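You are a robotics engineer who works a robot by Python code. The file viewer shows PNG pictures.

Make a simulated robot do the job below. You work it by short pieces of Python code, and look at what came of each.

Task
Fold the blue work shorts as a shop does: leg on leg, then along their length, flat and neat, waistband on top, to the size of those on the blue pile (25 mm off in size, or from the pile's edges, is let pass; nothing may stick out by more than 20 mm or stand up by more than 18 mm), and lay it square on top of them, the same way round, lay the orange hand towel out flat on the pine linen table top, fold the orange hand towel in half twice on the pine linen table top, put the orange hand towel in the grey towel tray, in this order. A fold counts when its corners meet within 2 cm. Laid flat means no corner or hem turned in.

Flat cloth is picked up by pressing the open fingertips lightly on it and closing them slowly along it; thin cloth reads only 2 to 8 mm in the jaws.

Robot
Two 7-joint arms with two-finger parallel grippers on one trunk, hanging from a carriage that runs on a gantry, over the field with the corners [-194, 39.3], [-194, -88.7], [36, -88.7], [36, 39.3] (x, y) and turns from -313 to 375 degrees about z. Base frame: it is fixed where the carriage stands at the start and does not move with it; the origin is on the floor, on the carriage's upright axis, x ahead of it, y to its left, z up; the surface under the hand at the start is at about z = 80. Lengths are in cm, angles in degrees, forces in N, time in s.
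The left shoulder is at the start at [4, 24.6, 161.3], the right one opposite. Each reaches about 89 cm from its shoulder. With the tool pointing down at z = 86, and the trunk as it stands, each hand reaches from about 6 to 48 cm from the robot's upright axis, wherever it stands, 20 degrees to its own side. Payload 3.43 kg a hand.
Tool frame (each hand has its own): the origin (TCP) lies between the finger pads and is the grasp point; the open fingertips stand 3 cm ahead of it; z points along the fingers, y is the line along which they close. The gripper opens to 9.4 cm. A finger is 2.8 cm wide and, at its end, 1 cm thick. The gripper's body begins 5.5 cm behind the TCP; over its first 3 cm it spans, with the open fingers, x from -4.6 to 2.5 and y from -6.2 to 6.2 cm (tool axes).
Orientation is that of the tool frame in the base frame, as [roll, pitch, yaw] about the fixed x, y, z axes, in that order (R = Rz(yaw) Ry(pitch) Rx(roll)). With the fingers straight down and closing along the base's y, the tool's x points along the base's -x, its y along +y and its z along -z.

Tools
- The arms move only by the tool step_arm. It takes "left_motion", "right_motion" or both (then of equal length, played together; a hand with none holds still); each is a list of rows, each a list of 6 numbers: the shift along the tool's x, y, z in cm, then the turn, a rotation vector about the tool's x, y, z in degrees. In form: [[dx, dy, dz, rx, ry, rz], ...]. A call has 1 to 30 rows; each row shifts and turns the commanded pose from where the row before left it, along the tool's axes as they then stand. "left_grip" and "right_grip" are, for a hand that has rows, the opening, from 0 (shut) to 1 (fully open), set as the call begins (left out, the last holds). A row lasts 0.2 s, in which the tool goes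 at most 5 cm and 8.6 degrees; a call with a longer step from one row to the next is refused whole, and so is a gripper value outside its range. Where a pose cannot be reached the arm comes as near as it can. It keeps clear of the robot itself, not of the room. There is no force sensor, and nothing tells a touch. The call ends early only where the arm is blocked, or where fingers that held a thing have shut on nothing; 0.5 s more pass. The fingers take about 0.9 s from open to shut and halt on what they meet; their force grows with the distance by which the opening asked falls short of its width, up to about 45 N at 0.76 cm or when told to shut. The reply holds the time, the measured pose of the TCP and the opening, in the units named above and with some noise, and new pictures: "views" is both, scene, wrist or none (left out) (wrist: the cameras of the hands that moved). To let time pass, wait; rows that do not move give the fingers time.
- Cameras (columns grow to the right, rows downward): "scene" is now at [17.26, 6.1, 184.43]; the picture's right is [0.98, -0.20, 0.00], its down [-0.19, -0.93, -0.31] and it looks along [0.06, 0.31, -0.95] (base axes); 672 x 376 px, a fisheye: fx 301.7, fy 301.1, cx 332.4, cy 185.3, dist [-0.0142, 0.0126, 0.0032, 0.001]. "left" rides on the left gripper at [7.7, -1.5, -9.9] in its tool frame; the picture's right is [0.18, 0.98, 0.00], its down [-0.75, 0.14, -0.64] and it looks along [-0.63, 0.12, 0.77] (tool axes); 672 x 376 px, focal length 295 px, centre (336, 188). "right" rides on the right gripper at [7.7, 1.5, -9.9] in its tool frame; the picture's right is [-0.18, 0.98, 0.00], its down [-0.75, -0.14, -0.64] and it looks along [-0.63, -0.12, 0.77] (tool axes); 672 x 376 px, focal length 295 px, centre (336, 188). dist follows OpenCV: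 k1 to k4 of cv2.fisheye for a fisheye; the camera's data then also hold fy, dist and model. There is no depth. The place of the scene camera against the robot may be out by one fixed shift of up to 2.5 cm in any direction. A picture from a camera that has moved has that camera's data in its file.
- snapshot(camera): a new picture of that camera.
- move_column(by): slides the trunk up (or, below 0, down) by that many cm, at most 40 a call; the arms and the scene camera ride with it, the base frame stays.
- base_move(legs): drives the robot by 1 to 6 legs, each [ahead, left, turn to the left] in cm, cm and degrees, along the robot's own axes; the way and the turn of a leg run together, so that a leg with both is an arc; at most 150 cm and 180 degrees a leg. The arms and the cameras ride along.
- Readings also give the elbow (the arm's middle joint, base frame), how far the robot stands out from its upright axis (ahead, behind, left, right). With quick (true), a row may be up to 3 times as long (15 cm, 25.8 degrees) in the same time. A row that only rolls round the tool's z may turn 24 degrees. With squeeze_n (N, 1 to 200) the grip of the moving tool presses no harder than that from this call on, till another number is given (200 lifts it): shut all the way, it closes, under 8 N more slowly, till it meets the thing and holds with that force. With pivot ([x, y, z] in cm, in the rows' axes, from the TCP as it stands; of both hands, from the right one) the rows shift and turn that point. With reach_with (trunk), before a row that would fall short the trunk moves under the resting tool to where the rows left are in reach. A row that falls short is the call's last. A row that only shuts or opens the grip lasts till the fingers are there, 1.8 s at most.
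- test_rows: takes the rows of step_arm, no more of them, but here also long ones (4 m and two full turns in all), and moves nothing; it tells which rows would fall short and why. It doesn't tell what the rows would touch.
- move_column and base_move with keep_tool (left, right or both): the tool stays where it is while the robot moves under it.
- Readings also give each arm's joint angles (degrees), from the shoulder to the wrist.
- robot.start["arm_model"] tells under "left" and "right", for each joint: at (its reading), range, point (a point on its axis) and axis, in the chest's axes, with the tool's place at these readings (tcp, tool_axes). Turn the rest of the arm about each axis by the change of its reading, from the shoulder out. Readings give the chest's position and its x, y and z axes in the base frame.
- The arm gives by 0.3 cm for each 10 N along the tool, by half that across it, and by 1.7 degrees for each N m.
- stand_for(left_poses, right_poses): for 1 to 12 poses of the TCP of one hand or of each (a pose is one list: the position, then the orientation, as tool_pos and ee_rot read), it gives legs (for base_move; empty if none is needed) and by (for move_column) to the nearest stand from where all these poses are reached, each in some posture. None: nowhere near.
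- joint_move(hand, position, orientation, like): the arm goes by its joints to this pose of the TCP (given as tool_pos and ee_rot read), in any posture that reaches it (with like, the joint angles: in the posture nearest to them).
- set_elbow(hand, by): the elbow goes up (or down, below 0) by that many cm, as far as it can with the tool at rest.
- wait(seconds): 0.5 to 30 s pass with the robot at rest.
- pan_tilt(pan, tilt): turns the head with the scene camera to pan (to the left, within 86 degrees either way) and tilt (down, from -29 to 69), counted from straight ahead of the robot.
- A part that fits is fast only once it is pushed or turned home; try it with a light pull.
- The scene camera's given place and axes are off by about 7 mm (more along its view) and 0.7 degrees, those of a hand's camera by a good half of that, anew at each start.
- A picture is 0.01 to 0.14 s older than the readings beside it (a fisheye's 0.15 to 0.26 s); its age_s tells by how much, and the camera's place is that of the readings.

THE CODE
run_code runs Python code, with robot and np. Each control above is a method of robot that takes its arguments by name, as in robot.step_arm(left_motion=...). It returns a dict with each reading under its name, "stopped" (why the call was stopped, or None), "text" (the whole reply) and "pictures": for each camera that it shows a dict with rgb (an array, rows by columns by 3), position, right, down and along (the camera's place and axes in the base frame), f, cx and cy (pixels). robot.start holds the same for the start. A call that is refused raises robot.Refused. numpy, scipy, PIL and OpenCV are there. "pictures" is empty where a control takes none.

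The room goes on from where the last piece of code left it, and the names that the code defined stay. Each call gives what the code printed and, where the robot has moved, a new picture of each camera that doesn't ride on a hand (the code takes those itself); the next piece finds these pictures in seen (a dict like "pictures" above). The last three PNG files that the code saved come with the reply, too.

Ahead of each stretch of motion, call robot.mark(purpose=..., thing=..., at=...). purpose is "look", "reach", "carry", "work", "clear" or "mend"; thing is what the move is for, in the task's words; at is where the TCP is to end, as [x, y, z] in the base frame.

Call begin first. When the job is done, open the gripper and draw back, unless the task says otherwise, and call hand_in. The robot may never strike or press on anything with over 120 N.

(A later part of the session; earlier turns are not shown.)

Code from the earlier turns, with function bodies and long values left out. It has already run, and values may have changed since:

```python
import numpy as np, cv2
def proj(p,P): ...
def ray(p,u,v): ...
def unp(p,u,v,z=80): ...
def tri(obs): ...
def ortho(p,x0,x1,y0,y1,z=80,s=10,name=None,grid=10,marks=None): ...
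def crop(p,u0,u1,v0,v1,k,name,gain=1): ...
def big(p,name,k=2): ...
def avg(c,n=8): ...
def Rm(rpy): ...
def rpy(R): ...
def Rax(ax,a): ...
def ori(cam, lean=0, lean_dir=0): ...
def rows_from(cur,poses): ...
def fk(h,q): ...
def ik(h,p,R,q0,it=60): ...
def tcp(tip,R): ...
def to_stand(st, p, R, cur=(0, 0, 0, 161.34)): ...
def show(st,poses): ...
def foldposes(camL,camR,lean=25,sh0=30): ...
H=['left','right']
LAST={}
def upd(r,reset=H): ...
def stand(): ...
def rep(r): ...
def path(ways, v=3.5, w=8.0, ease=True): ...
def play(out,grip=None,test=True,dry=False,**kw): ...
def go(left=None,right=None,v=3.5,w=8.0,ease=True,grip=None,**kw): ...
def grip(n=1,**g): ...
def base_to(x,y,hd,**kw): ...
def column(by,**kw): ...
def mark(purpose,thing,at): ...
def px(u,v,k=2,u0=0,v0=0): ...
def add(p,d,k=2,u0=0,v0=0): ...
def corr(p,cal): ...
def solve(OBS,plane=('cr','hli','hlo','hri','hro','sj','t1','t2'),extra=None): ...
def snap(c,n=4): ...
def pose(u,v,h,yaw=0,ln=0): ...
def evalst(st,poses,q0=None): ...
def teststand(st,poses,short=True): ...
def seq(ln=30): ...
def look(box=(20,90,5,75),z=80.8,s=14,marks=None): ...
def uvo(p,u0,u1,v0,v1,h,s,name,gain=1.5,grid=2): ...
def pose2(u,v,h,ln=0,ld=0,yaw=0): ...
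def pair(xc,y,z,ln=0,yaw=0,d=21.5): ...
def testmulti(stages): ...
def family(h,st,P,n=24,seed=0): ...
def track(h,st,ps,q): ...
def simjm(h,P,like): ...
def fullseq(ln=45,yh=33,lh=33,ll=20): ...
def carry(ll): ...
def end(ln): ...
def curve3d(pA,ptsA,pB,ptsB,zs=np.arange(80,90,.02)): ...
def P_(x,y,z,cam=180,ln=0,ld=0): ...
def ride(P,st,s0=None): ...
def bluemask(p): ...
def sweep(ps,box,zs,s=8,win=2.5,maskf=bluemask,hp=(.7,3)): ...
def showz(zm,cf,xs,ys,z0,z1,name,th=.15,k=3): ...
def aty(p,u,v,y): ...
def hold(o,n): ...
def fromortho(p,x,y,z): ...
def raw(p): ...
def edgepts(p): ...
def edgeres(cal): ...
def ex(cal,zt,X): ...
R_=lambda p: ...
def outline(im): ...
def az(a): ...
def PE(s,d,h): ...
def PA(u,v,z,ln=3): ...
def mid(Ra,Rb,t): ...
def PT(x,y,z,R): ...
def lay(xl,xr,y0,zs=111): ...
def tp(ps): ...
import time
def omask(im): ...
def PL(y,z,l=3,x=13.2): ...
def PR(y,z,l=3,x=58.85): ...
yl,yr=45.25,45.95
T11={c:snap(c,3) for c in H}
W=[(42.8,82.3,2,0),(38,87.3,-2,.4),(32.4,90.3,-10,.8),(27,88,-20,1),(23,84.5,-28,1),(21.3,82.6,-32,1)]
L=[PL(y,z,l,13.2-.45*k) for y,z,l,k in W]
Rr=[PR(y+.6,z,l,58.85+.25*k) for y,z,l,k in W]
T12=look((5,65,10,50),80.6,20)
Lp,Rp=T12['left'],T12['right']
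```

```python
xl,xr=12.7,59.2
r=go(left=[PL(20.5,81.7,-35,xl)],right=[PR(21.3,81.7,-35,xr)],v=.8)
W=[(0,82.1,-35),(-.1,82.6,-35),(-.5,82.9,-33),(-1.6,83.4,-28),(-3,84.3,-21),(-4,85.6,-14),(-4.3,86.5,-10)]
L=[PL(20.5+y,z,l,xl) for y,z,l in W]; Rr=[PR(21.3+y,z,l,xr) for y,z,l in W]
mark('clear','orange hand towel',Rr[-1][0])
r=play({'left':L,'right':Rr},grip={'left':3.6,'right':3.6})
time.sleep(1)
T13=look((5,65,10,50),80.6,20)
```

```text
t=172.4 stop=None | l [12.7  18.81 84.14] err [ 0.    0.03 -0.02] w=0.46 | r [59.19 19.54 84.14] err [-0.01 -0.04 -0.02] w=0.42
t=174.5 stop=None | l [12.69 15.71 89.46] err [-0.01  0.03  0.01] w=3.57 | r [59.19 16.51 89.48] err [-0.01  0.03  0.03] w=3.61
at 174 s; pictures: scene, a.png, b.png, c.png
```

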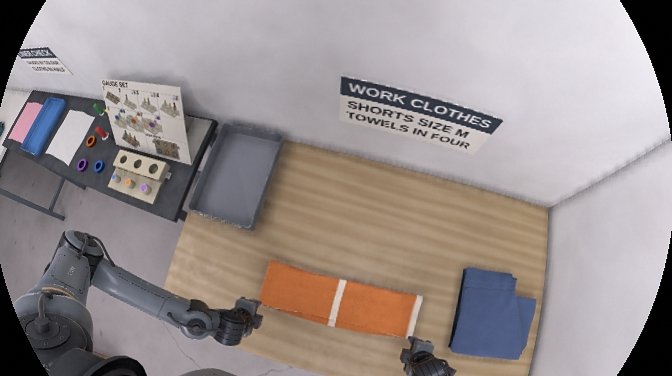

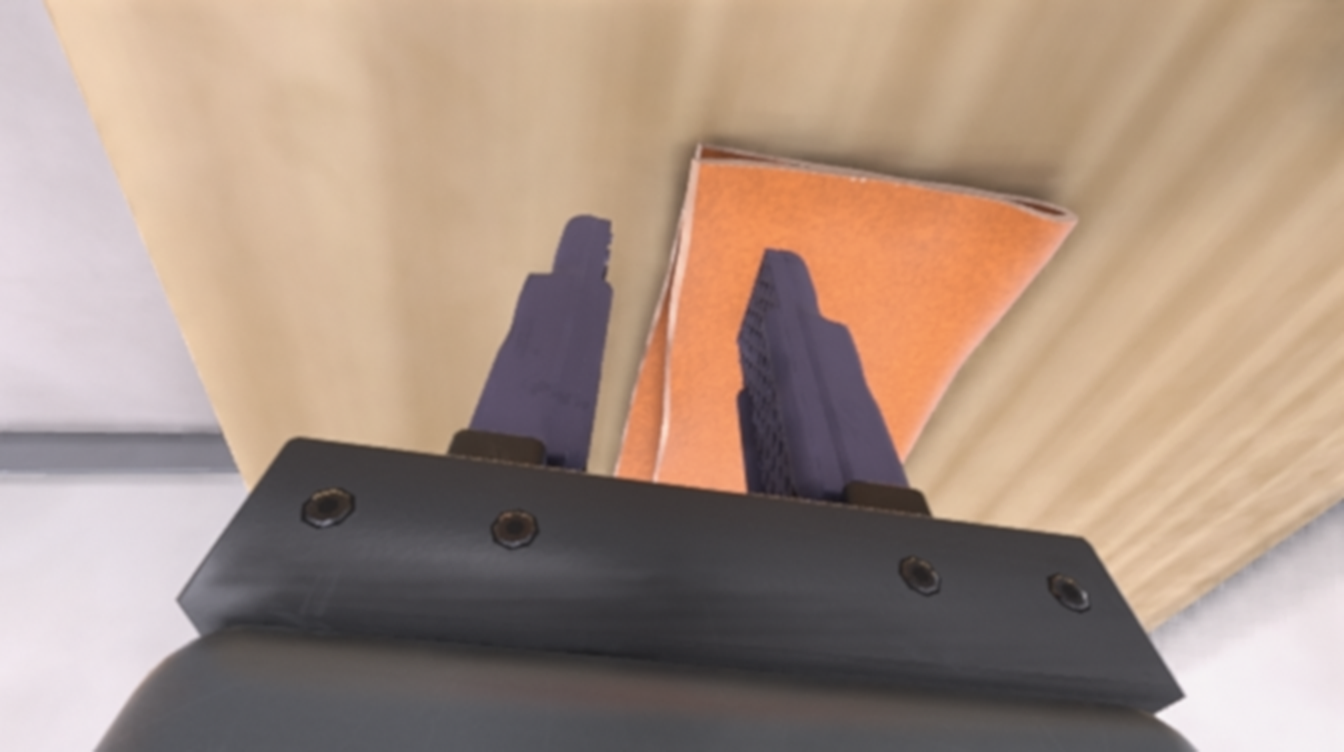

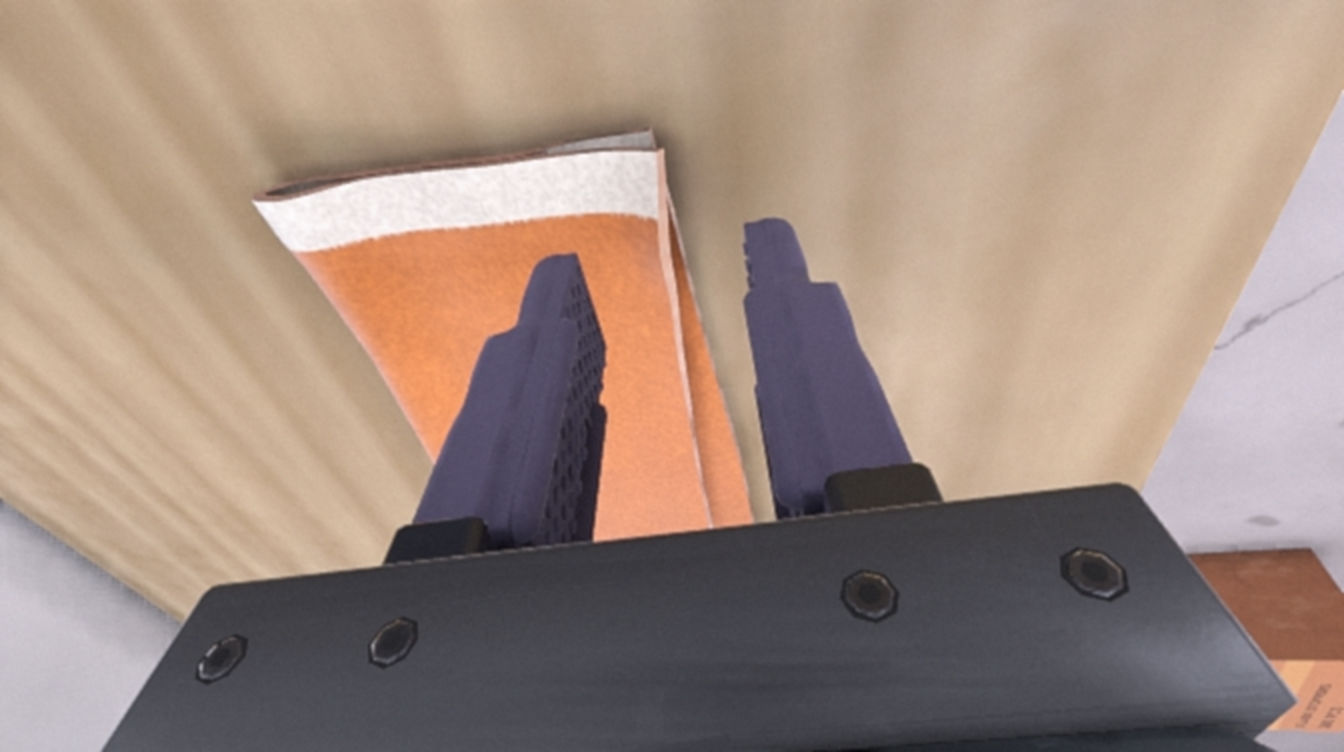

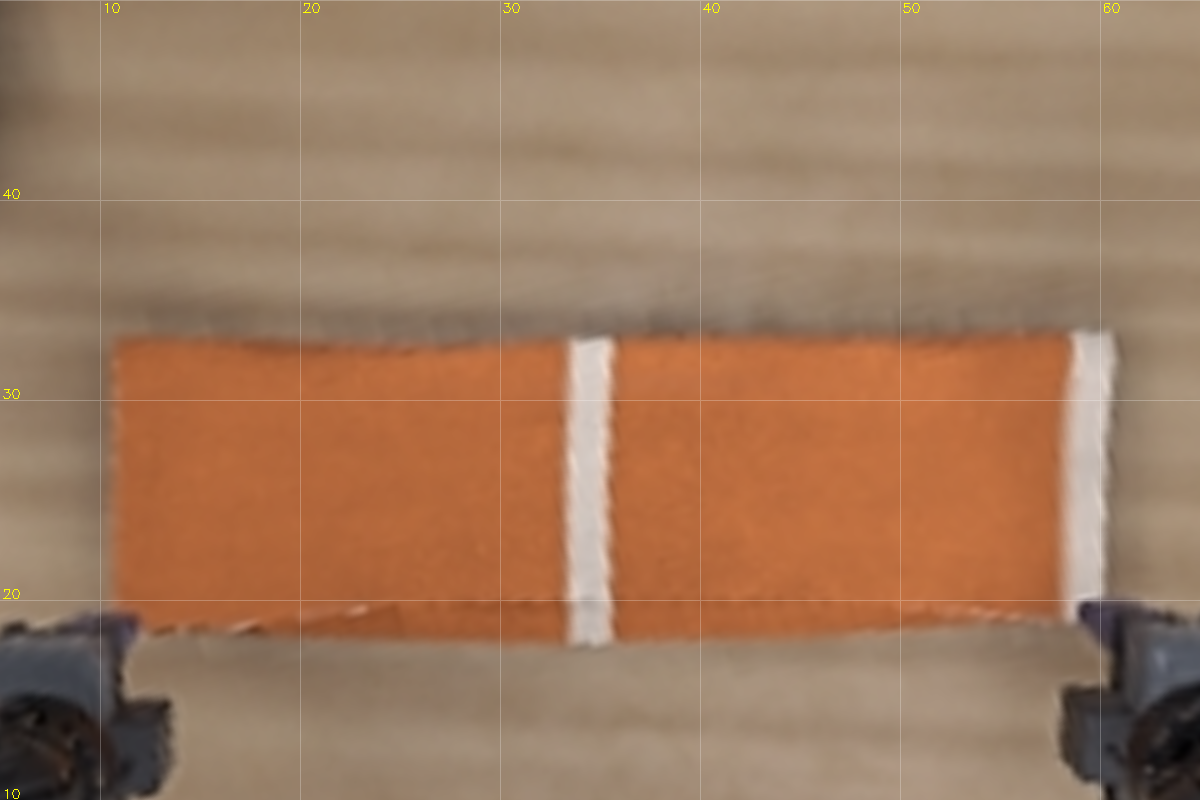

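```python
Lp,Rp=T13['left'],T13['right']
print('L bottom',unp(Lp,*px(700,146),80.45).round(2),'top',unp(Lp,*px(697,162),81.1).round(2),'crease',unp(Lp,*px(1077,217),81.1).round(2))
print('R bottom',unp(Rp,*px(651,132),80.45).round(2),'top',unp(Rp,*px(659,152),81.1).round(2),'crease',unp(Rp,*px(253,201),81.1).round(2))
print('L edges',unp(Lp,*px(618,472),80.45).round(2),unp(Lp,*px(658,478),80.9).round(2),'R edges',unp(Rp,*px(750,520),80.45).round(2),unp(Rp,*px(708,524),80.9).round(2))
def f2(cam): return [P_(x,25.6,z,cam,l,0) for x,z,l in [(58,87,0),(58,80,6),(56,80,6),(48,89,0),(36,100,-10),(24,91,-25),(14.5,82.5,-35),(10,87,-15)]]
for st in [(18,-3,90,152.9),(14,0,90,152.9),(20,0,100,152.9),(22,0,90,152.9),(25,0,110,152.9)]:
    for cam in [90,270]:
        ps=[P_(35,22,84,360),P_(35,22,80.5,360,3,270),P_(35,20,85,360),P_(46,24,87,360+(45 if cam==90 else -45))]+f2(cam)
        print(st,cam,teststand(st,[(None,p) for p in ps]))
```

```text
L bottom [11.24 17.76 80.45] top [11.53 17.59 81.1 ] crease [11.74 32.66 81.1 ]
R bottom [60.71 18.41 80.45] top [60.31 18.12 81.1 ] crease [60.41 33.22 81.1 ]
L edges [27.19 17.18 80.45] [27.12 19.1  80.9 ] R edges [41.24 17.38 80.45] [41.42 19.45 80.9 ]
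(18, -3, 90, 152.9) 90 right : row 11, 12 (row 11: would meet the robot's body; short by 5.1 cm and 4.0 degrees
(18, -3, 90, 152.9) 270 right : row 11, 12 (row 11: would meet the robot's body; short by 4.9 cm and 3.0 degrees
(14, 0, 90, 152.9) 90 right : row 11 (row 11: would meet the robot's body; short by 1.9 cm and 1.0 degrees
(14, 0, 90, 152.9) 270 right : row 11 (row 11: would meet the robot's body; short by 1.0 cm and 1.0 degrees
(20, 0, 100, 152.9) 90 right : row 11, 12 (row 11: would meet the robot's body; short by 3.0 cm and 2.0 degrees
(20, 0, 100, 152.9) 270 right : row 11, 12 (row 11: would meet the robot's body; short by 2.7 cm and 2.0 degrees
(22, 0, 90, 152.9) 90 right : row 11, 12 (row 11: would meet the robot's body; short by 8.4 cm and 6.0 degrees
(22, 0, 90, 152.9) 270 right : row 11, 12 (row 11: would meet the robot's body; short by 6.9 cm and 5.0 degrees
(25, 0, 110, 152.9) 90 right : row 11, 12 (row 11: would meet the robot's body; short by 5.0 cm and 3.0 degrees
(25, 0, 110, 152.9) 270 right : row 11, 12 (row 11: would meet the robot's body; short by 3.6 cm and 3.0 degrees
at 174 s; pictures: scene
```

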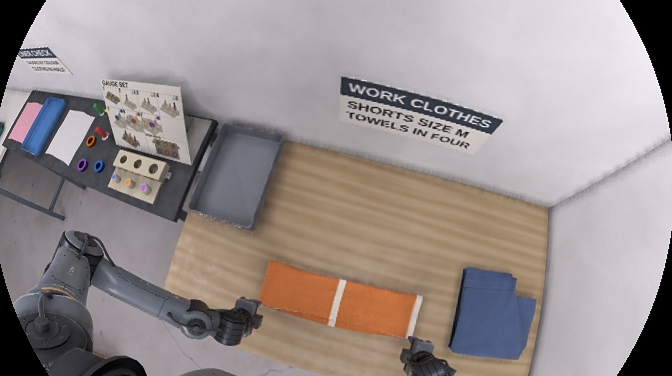

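```python
for st in [(10,2,90,152.9),(10,6,90,152.9),(12,5,95,152.9),(14,5,105,152.9),(18,8,115,152.9),(8,8,90,152.9),(12,0,90,152.9),(10,-3,90,152.9)]:
    for cam in [90,270]:
        ps=[P_(35,22,84,360),P_(35,22,80.5,360,3,270),P_(35,20,85,360),P_(46,24,87,360+(45 if cam==90 else -45))]+f2(cam)
        print(st,cam,teststand(st,[(None,p) for p in ps]))
```

```text
(10, 2, 90, 152.9) 90 every row is in reach
(10, 2, 90, 152.9) 270 every row is in reach
(10, 6, 90, 152.9) 90 every row is in reach
(10, 6, 90, 152.9) 270 every row is in reach
(12, 5, 95, 152.9) 90 every row is in reach
(12, 5, 95, 152.9) 270 every row is in reach
(14, 5, 105, 152.9) 90 every row is in reach
(14, 5, 105, 152.9) 270 every row is in reach
(18, 8, 115, 152.9) 90 every row is in reach
(18, 8, 115, 152.9) 270 every row is in reach
(8, 8, 90, 152.9) 90 every row is in reach
(8, 8, 90, 152.9) 270 every row is in reach
(12, 0, 90, 152.9) 90 right : row 11 (row 11: would meet the robot's body; short by 0.7 cm and 1.0 degrees
(12, 0, 90, 152.9) 270 every row is in reach
(10, -3, 90, 152.9) 90 every row is in reach
(10, -3, 90, 152.9) 270 every row is in reach
at 174 s; pictures: scene
```

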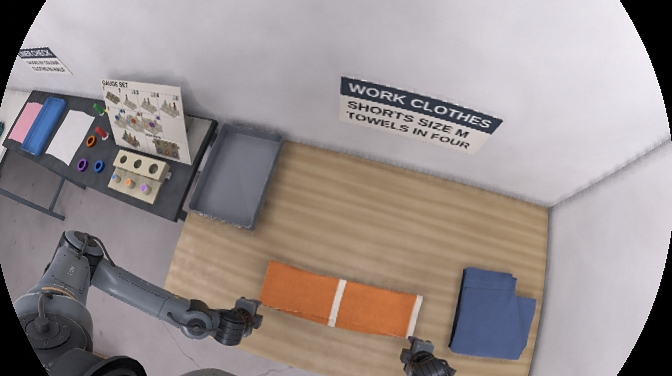

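```python
mark('reach','orange hand towel',[35.2,21.5,85.5])
base_to(9,5,90)
def PM(y,z,l=2.5,x=35.2): return P_(x,y,z,360,l,270)
r=go(right=[PM(21.2,82.2)],v=2.2,grip={'right':4.8})
T14=snap('right',6); big(T14,'a.png'); ortho(T14,25,45,12,36,80.9,40,'b.png',grid=1)
print(LAST['right_joint angles'])
```

```text
t=176.5 stop=None | l [-11.11  16.12  89.47] err [0. 0. 0.] w=3.57 | r [35.38 16.91 89.42] err [0. 0. 0.] w=3.61
stand [  9.1   4.9  90.1 152.9]
t=177.7 stop=None | l [-11.14  16.1   89.46] err [-0.03 -0.02 -0.01] w=3.57 | r [35.18 21.07 85.23] err [-0.02  0.    0.03] w=4.81
[-34.2, 25.4, -16.3, 99.1, -16.9, -55.2, -47.3]
at 178 s; pictures: scene, a.png, b.png
```

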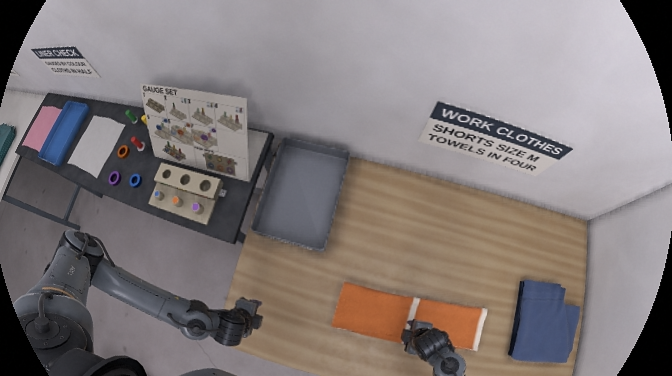

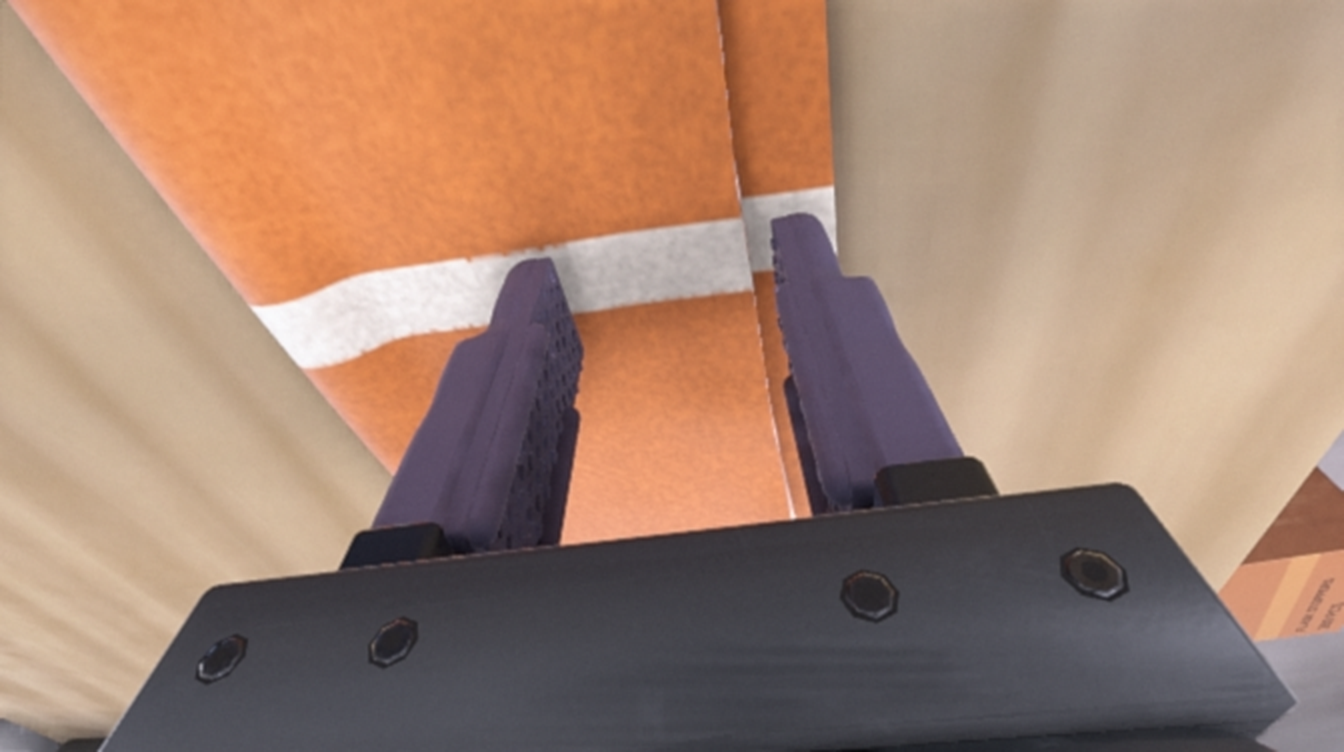

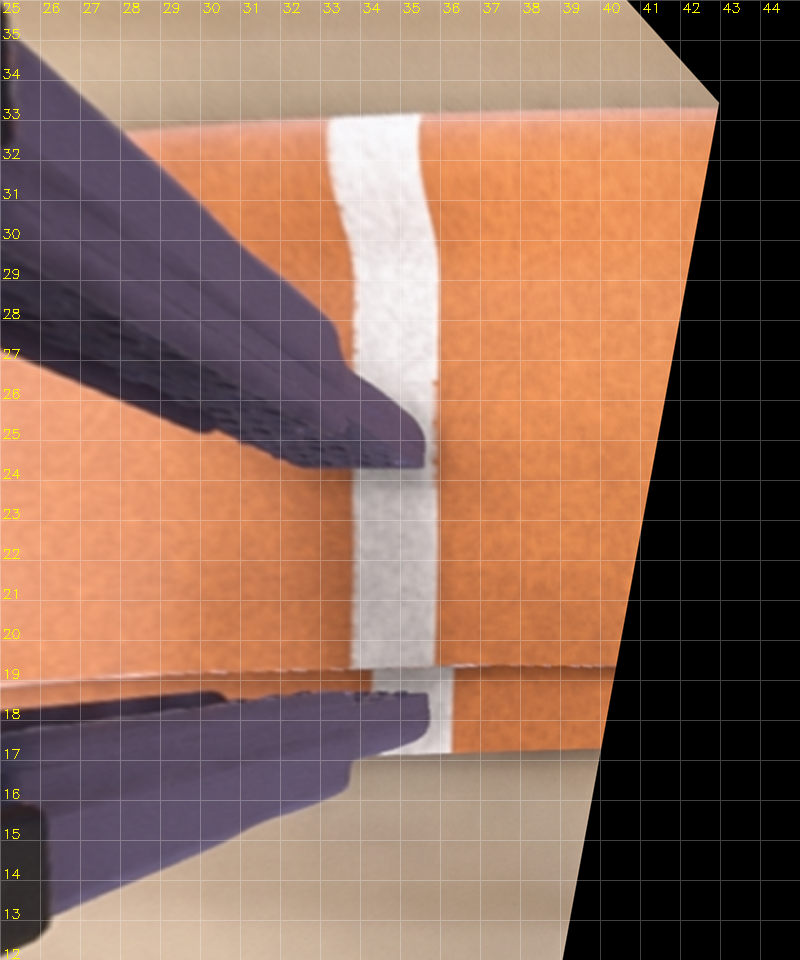

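```python
mark('mend','orange hand towel',PM(23.2,80.5)[0])
r=play({'right':[PM(21.25,81.2),PM(21.25,80.65),PM(21.25,80.5)]},test=False)
print(np.round(Rm(LAST['right_ee_rot'])[:,2],3))
r=play({'right':[PM(21.8,80.5),PM(22.35,80.5)]},grip={'right':2.6},test=False)
T15=snap('right',4); big(T15,'a.png')
```

```text
t=178.7 stop=None | l [-11.16  16.11  89.45] err [-0.05 -0.01 -0.02] w=3.57 | r [35.15 21.16 83.61] err [-0.05  0.04  0.11] w=4.81
[-0.003  0.042 -0.999]
t=179.7 stop=None | l [-11.15  16.14  89.46] err [-0.04  0.02 -0.01] w=3.57 | r [35.13 22.36 83.63] err [-0.07  0.14  0.13] w=2.58
at 180 s; pictures: scene, a.png
```

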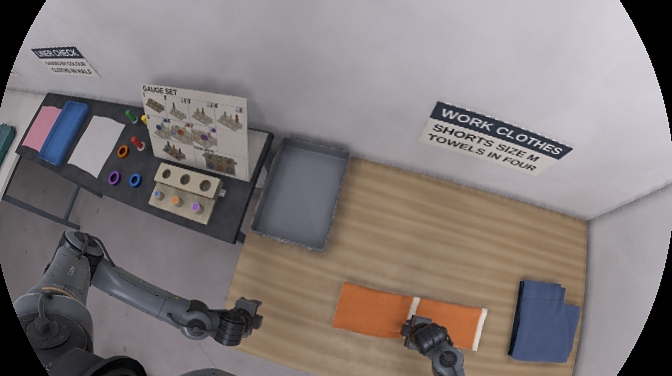

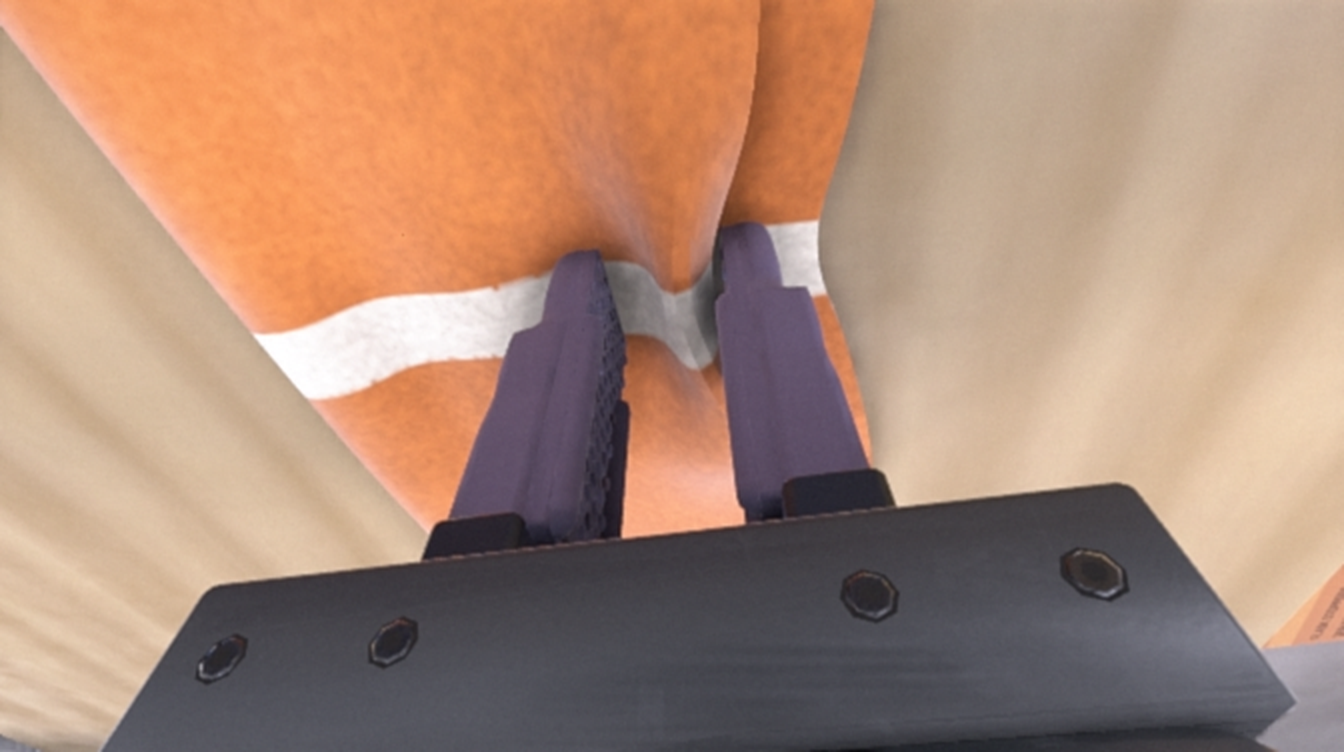

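```python
print([unp(T15,*px(*uv),80.45).round(2) for uv in [(872,5),(845,130),(820,225),(824,290),(850,360),(872,450)]])
print([unp(T15,*px(*uv),80.9).round(2) for uv in [(760,5),(750,110),(725,200)]])
crop(T15,270,450,60,240,6,'a.png',1.2)
```

```text
[array([39.94, 18.  , 80.45]), array([37.87, 18.45, 80.45]), array([35.89, 18.99, 80.45]), array([34.18, 18.94, 80.45]), array([31.9 , 18.31, 80.45]), array([28.28, 17.65, 80.45])]
[array([40.36, 19.94, 80.9 ]), array([38.7 , 20.28, 80.9 ]), array([37.01, 20.97, 80.9 ])]
at 180 s; pictures: a.png
```

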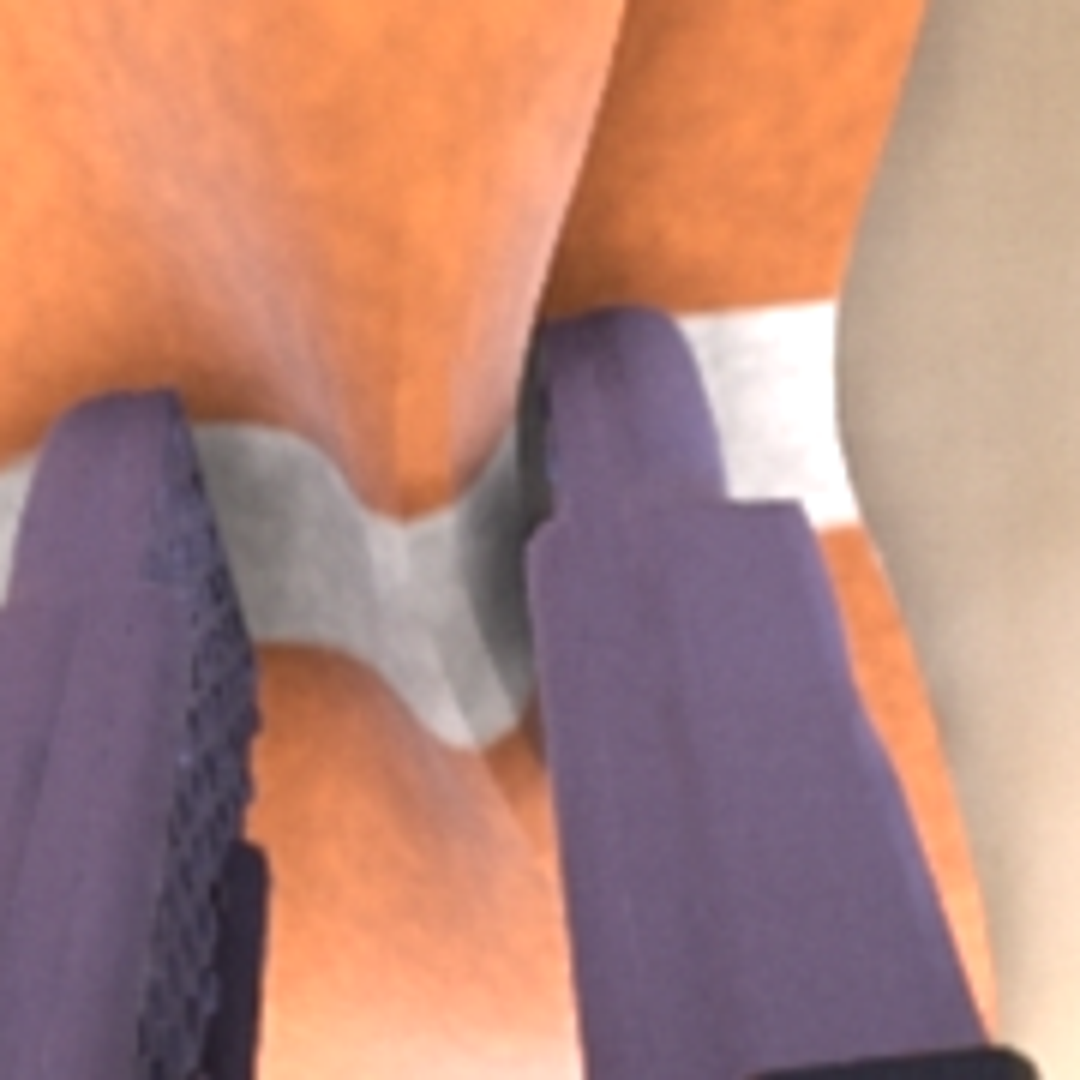

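```python
r=play({'right':[PM(22.4,80.75),PM(22.4,80.95)]},test=False)
time.sleep(.5)
T16=snap('right',4); big(T16,'a.png')
```

```text
t=180.6 stop=None | l [-11.16  16.12  89.47] err [-0.05  0.    0.  ] w=3.57 | r [35.15 22.2  83.96] err [-0.05 -0.07  0.01] w=2.56
at 181 s; pictures: scene, a.png
```

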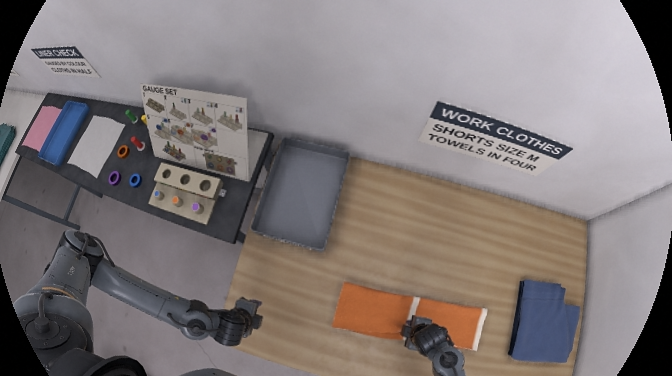

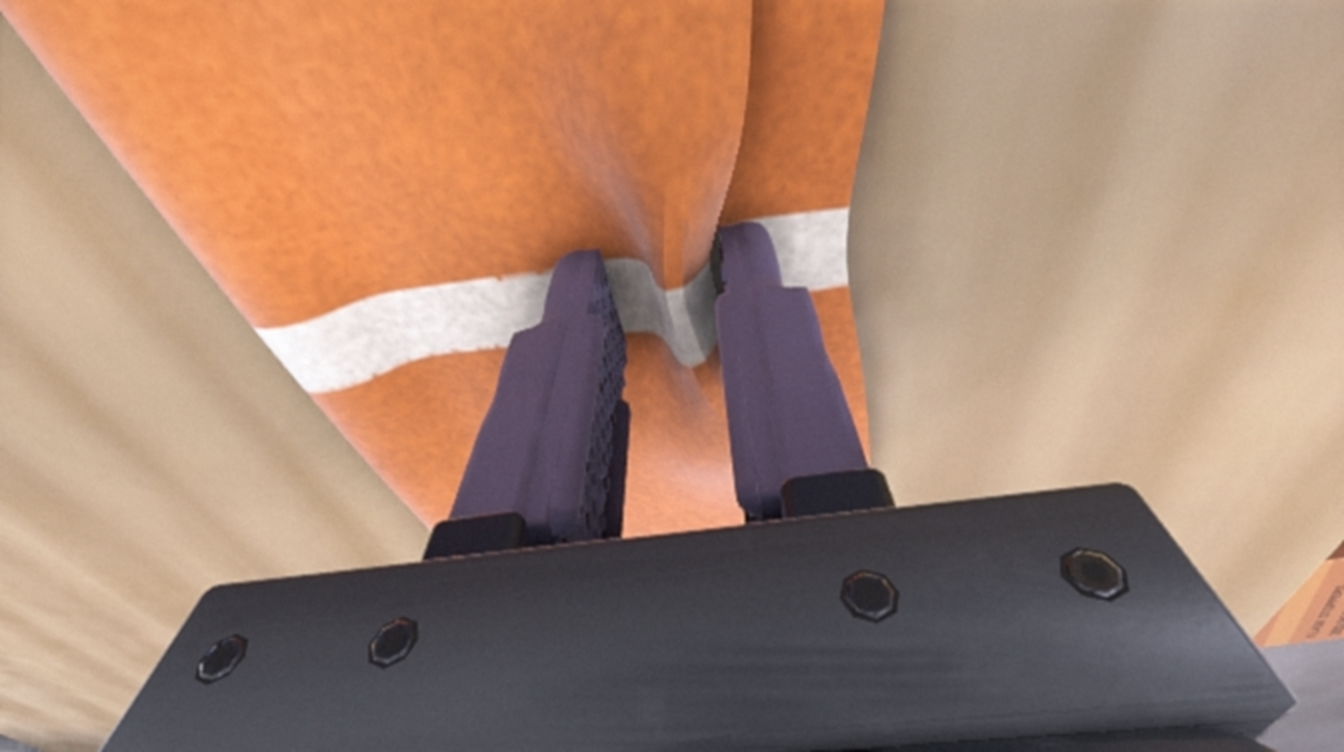

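```python
r=play({'right':[PM(22.3,81.2),PM(21.8,81.25),PM(21.45,81.25),PM(21.45,81.25)]},grip={'right':0},test=False)
T17=snap('right',4); big(T17,'a.png')
print([unp(T17,*px(*uv),80.45).round(2) for uv in [(848,250)]])
```

```text
t=181.9 stop=None | l [-11.16  16.12  89.46] err [-0.05  0.   -0.01] w=3.57 | r [35.22 21.32 84.25] err [0.02 0.   0.  ] w=0.71
[array([34.88, 17.21, 80.45])]
at 182 s; pictures: scene, a.png
```

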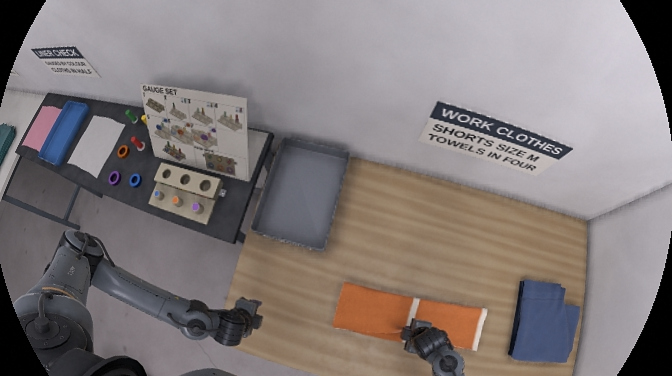

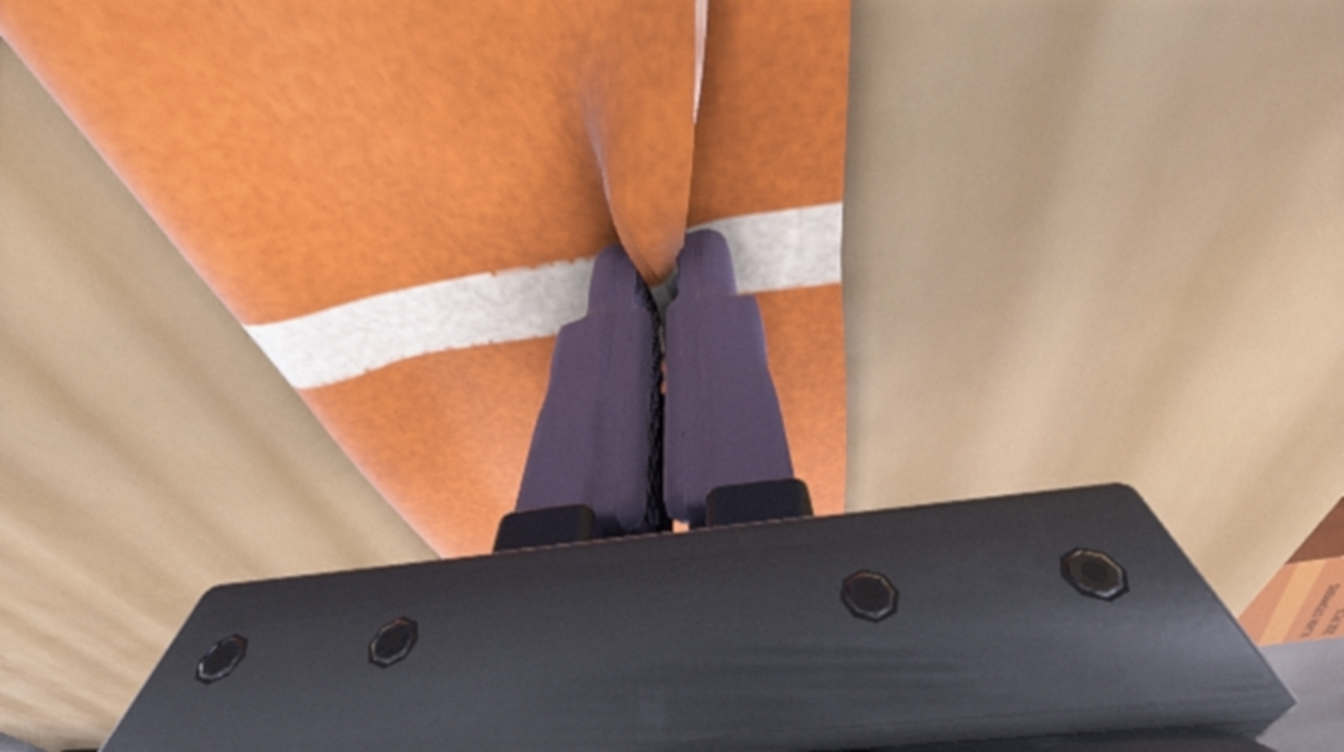

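```python
mark('mend','orange hand towel',PM(19.8,81.6)[0])
r=go(right=[PM(21.0,82.8),PM(20.1,82.5),PM(19.8,81.6)],v=.9,ease=False)
T18={c:snap(c,4) for c in ['right','scene']}; big(T18['right'],'a.png'); ortho(T18['scene'],5,65,10,40,80.6,20,'b.png'); ortho(T18['right'],25,45,12,36,80.45,40,'c.png',grid=1)
```

```text
t=183.2 stop=None | l [-11.16  16.12  89.46] err [-0.05  0.   -0.01] w=3.57 | r [35.26 19.79 84.68] err [0.06 0.12 0.08] w=0.71
at 183 s; pictures: scene, a.png, b.png, c.png
```

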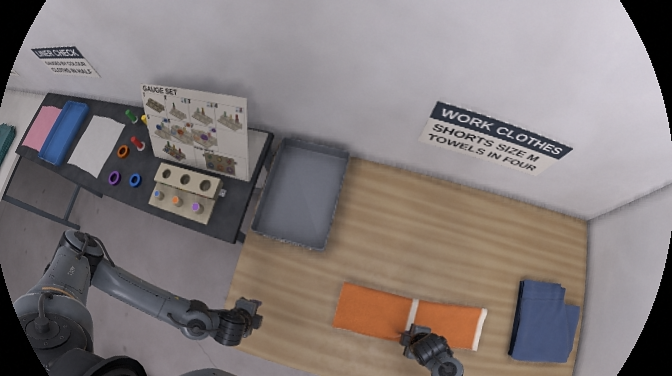

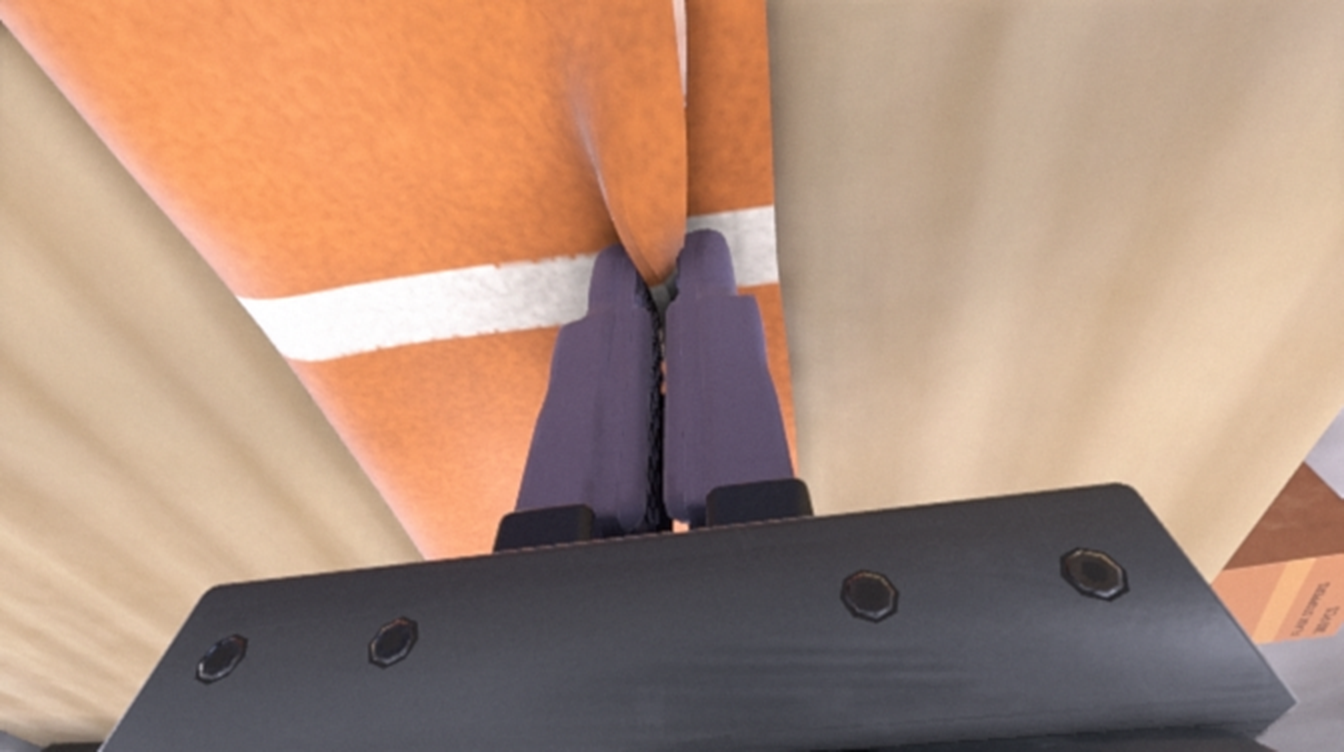

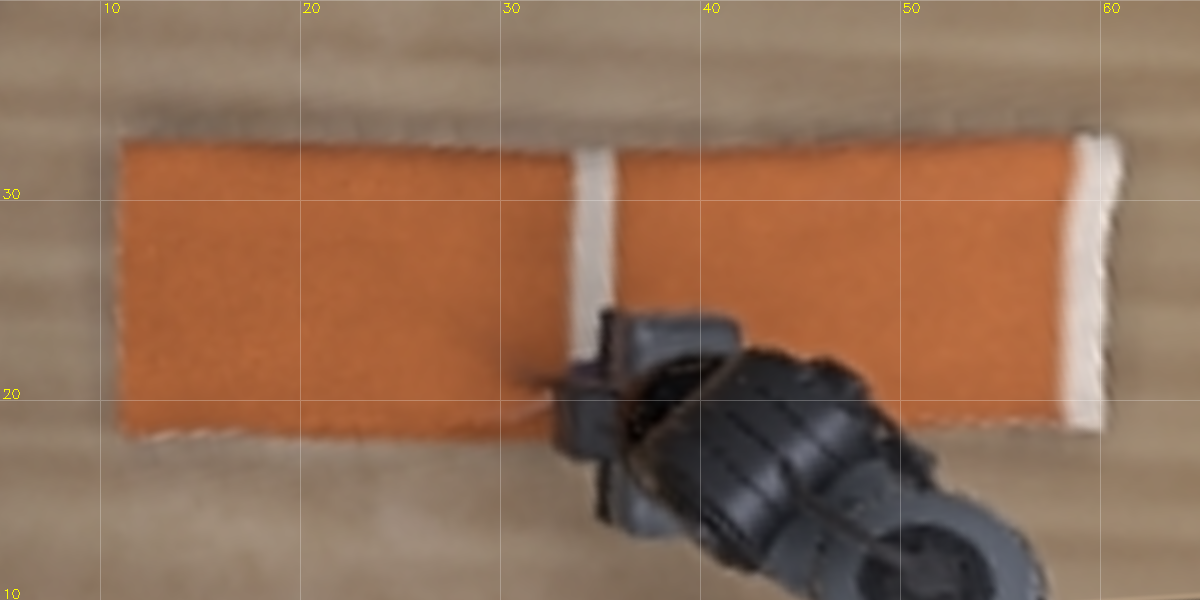

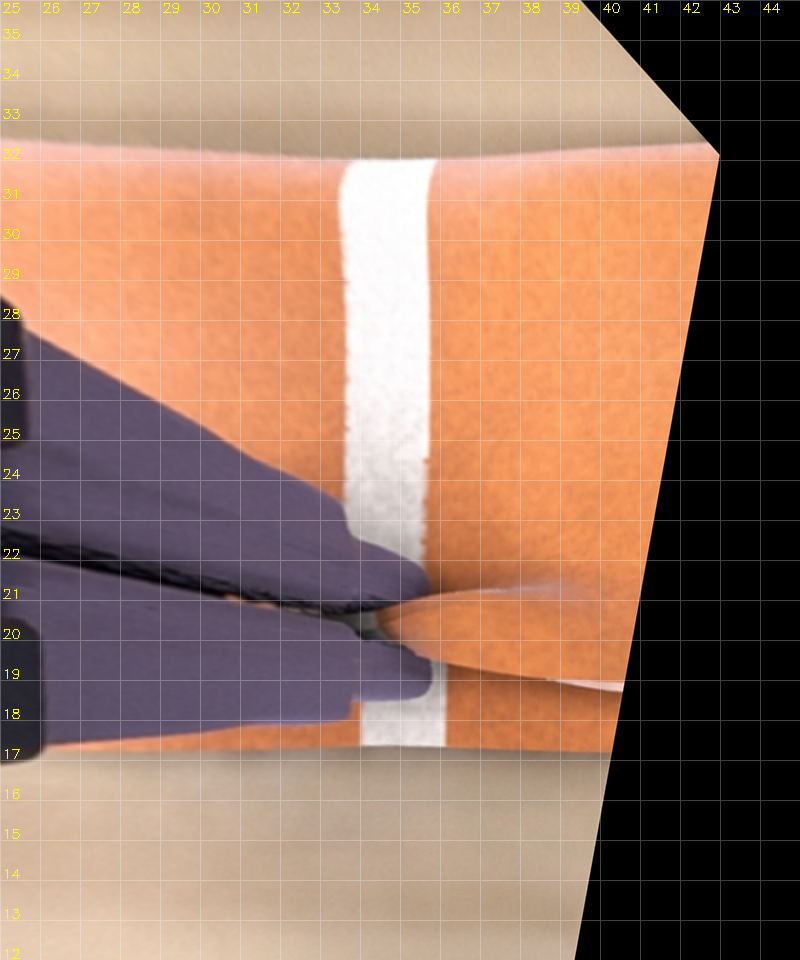

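```python
def P2(x,z,l,y=25.7): return P_(x,y,z,270,l,0)
o=path({'right':[PM(19.8,82.2),PM(20.2,85),P_(46,22.5,87.5,318,3,0),P2(57,85.5,6),P2(58.3,84,6)]},v=[.35,1.6,3.5,3,1.5],w=8,ease=False)
mark('reach','orange hand towel',P2(58.3,84,6)[0])
r=play(o,grip={'right':5.4})
print(LAST['right_joint angles'])
T19={c:snap(c,6) for c in ['right','scene']}; big(T19['right'],'a.png'); ortho(T19['scene'],5,65,10,40,80.6,20,'b.png'); ortho(T19['right'],48,68,14,38,80.7,40,'c.png',grid=1)
```

```text
t=187.1 stop=None | l [-11.17  16.13  89.46] err [-0.06  0.01 -0.01] w=3.57 | r [58.63 25.74 86.97] err [ 0.02  0.04 -0.01] w=5.40
[-13.0, 6.7, 50.0, 75.7, -55.7, -67.7, 3.8]
at 187 s; pictures: scene, a.png, b.png, c.png
```

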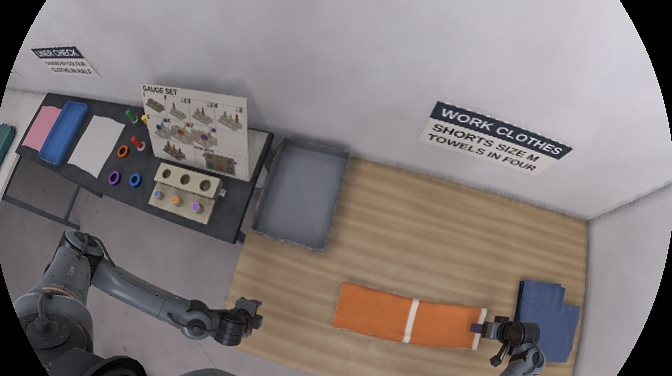

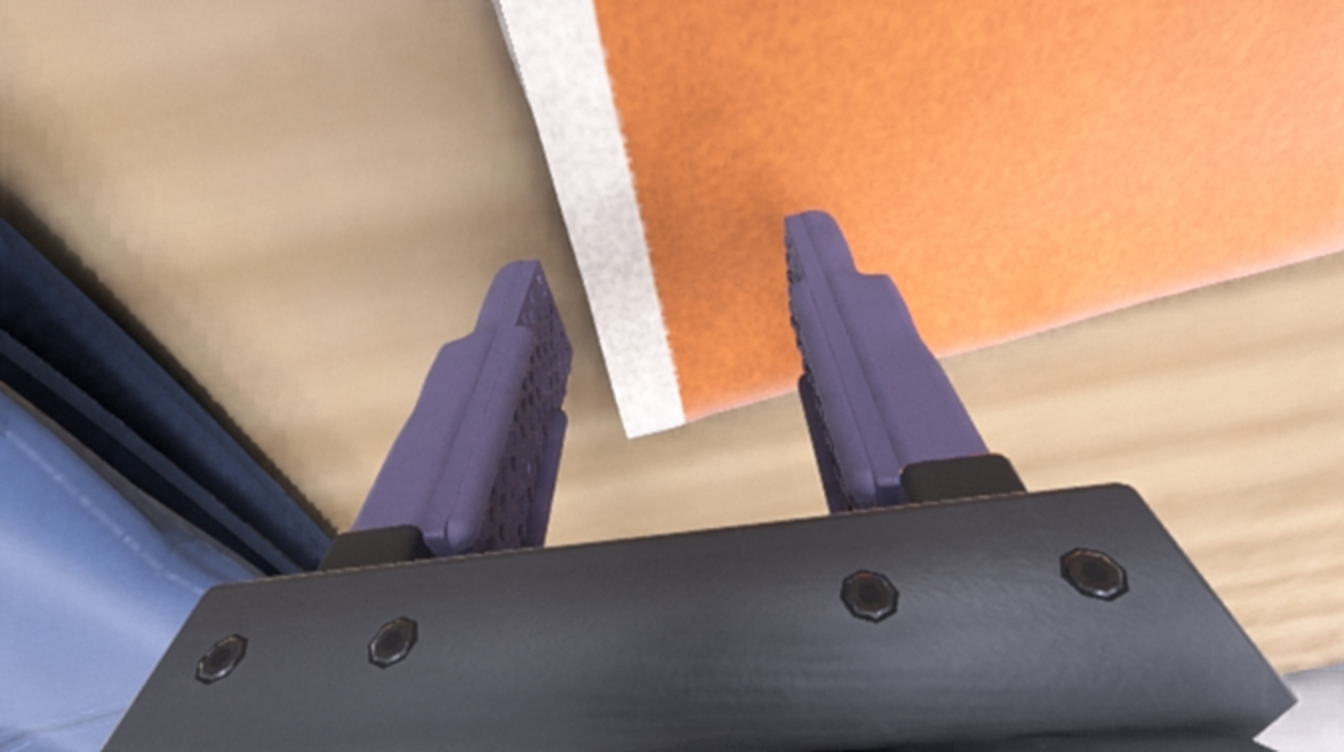

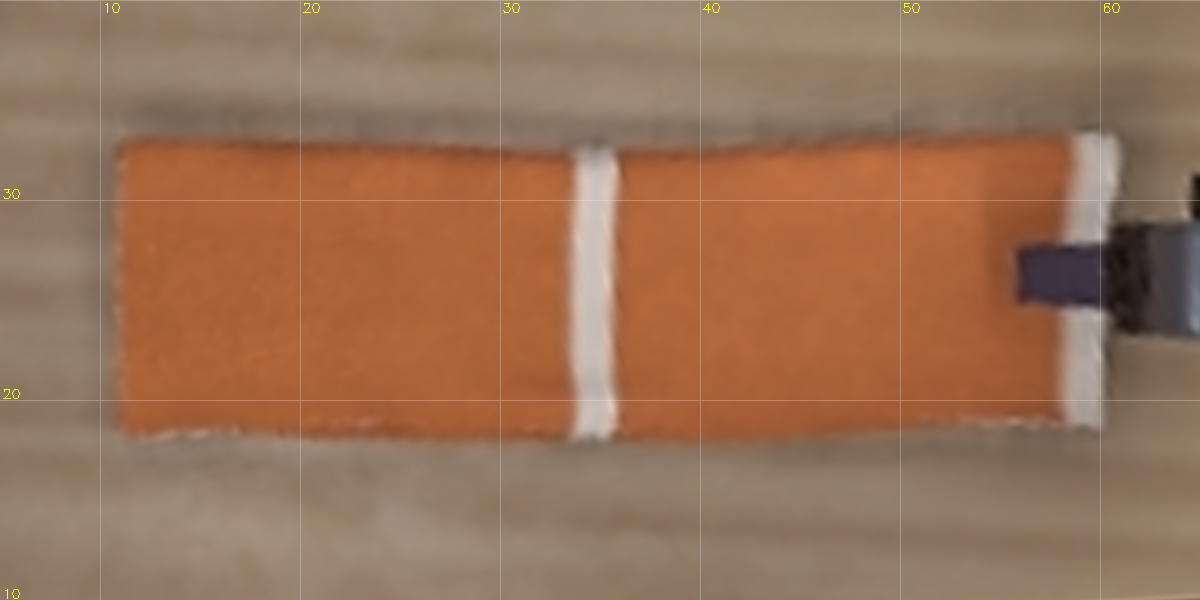

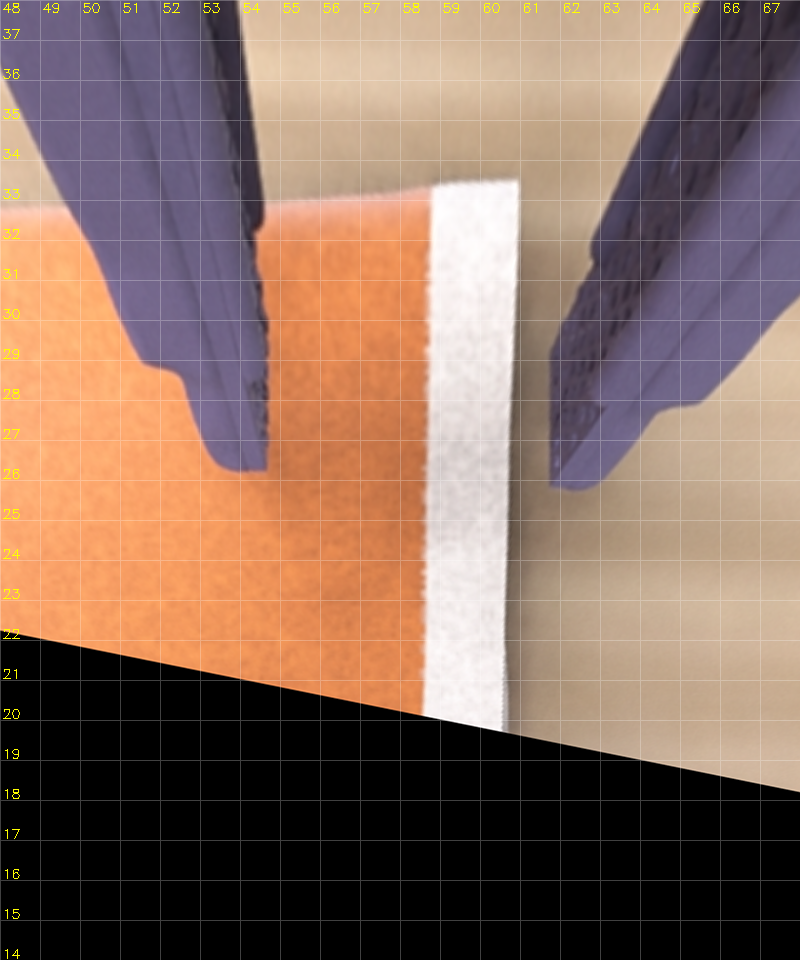

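```python
y2=25.5
mark('reach','orange hand towel',P2(56.4,80.1,13,y2)[0])
r=play({'right':[P2(58.55,82.3,6,y2),P2(58.55,81,6,y2),P2(58.55,80.4,6,y2),P2(58.55,80.18,6,y2)]})
r=play({'right':[P2(57.95,80.18,8,y2),P2(57.35,80.18,10.5,y2)]},grip={'right':3.0},test=False)
T20=snap('right',3); crop(T20,220,460,40,250,5,'b.png')
r=play({'right':[P2(56.85,80.15,12,y2),P2(56.45,80.12,13,y2),P2(56.45,80.12,13,y2)]},grip={'right':0},test=False)
T21=snap('right',4); big(T21,'a.png')
```

```text
t=188.0 stop=None | l [-11.15  16.1   89.46] err [-0.04 -0.02 -0.01] w=3.57 | r [58.86 25.51 83.38] err [-0.    0.01  0.22] w=5.38
t=189.0 stop=None | l [-11.07  16.13  89.44] err [ 0.04  0.01 -0.03] w=3.57 | r [58.13 25.6  83.41] err [0.23 0.1  0.28] w=3.00
t=190.9 stop=None | l [-11.07  16.16  89.43] err [ 0.04  0.04 -0.04] w=3.57 | r [57.29 25.73 83.56] err [0.17 0.23 0.52] w=0.86
at 191 s; pictures: scene, b.png, a.png
```

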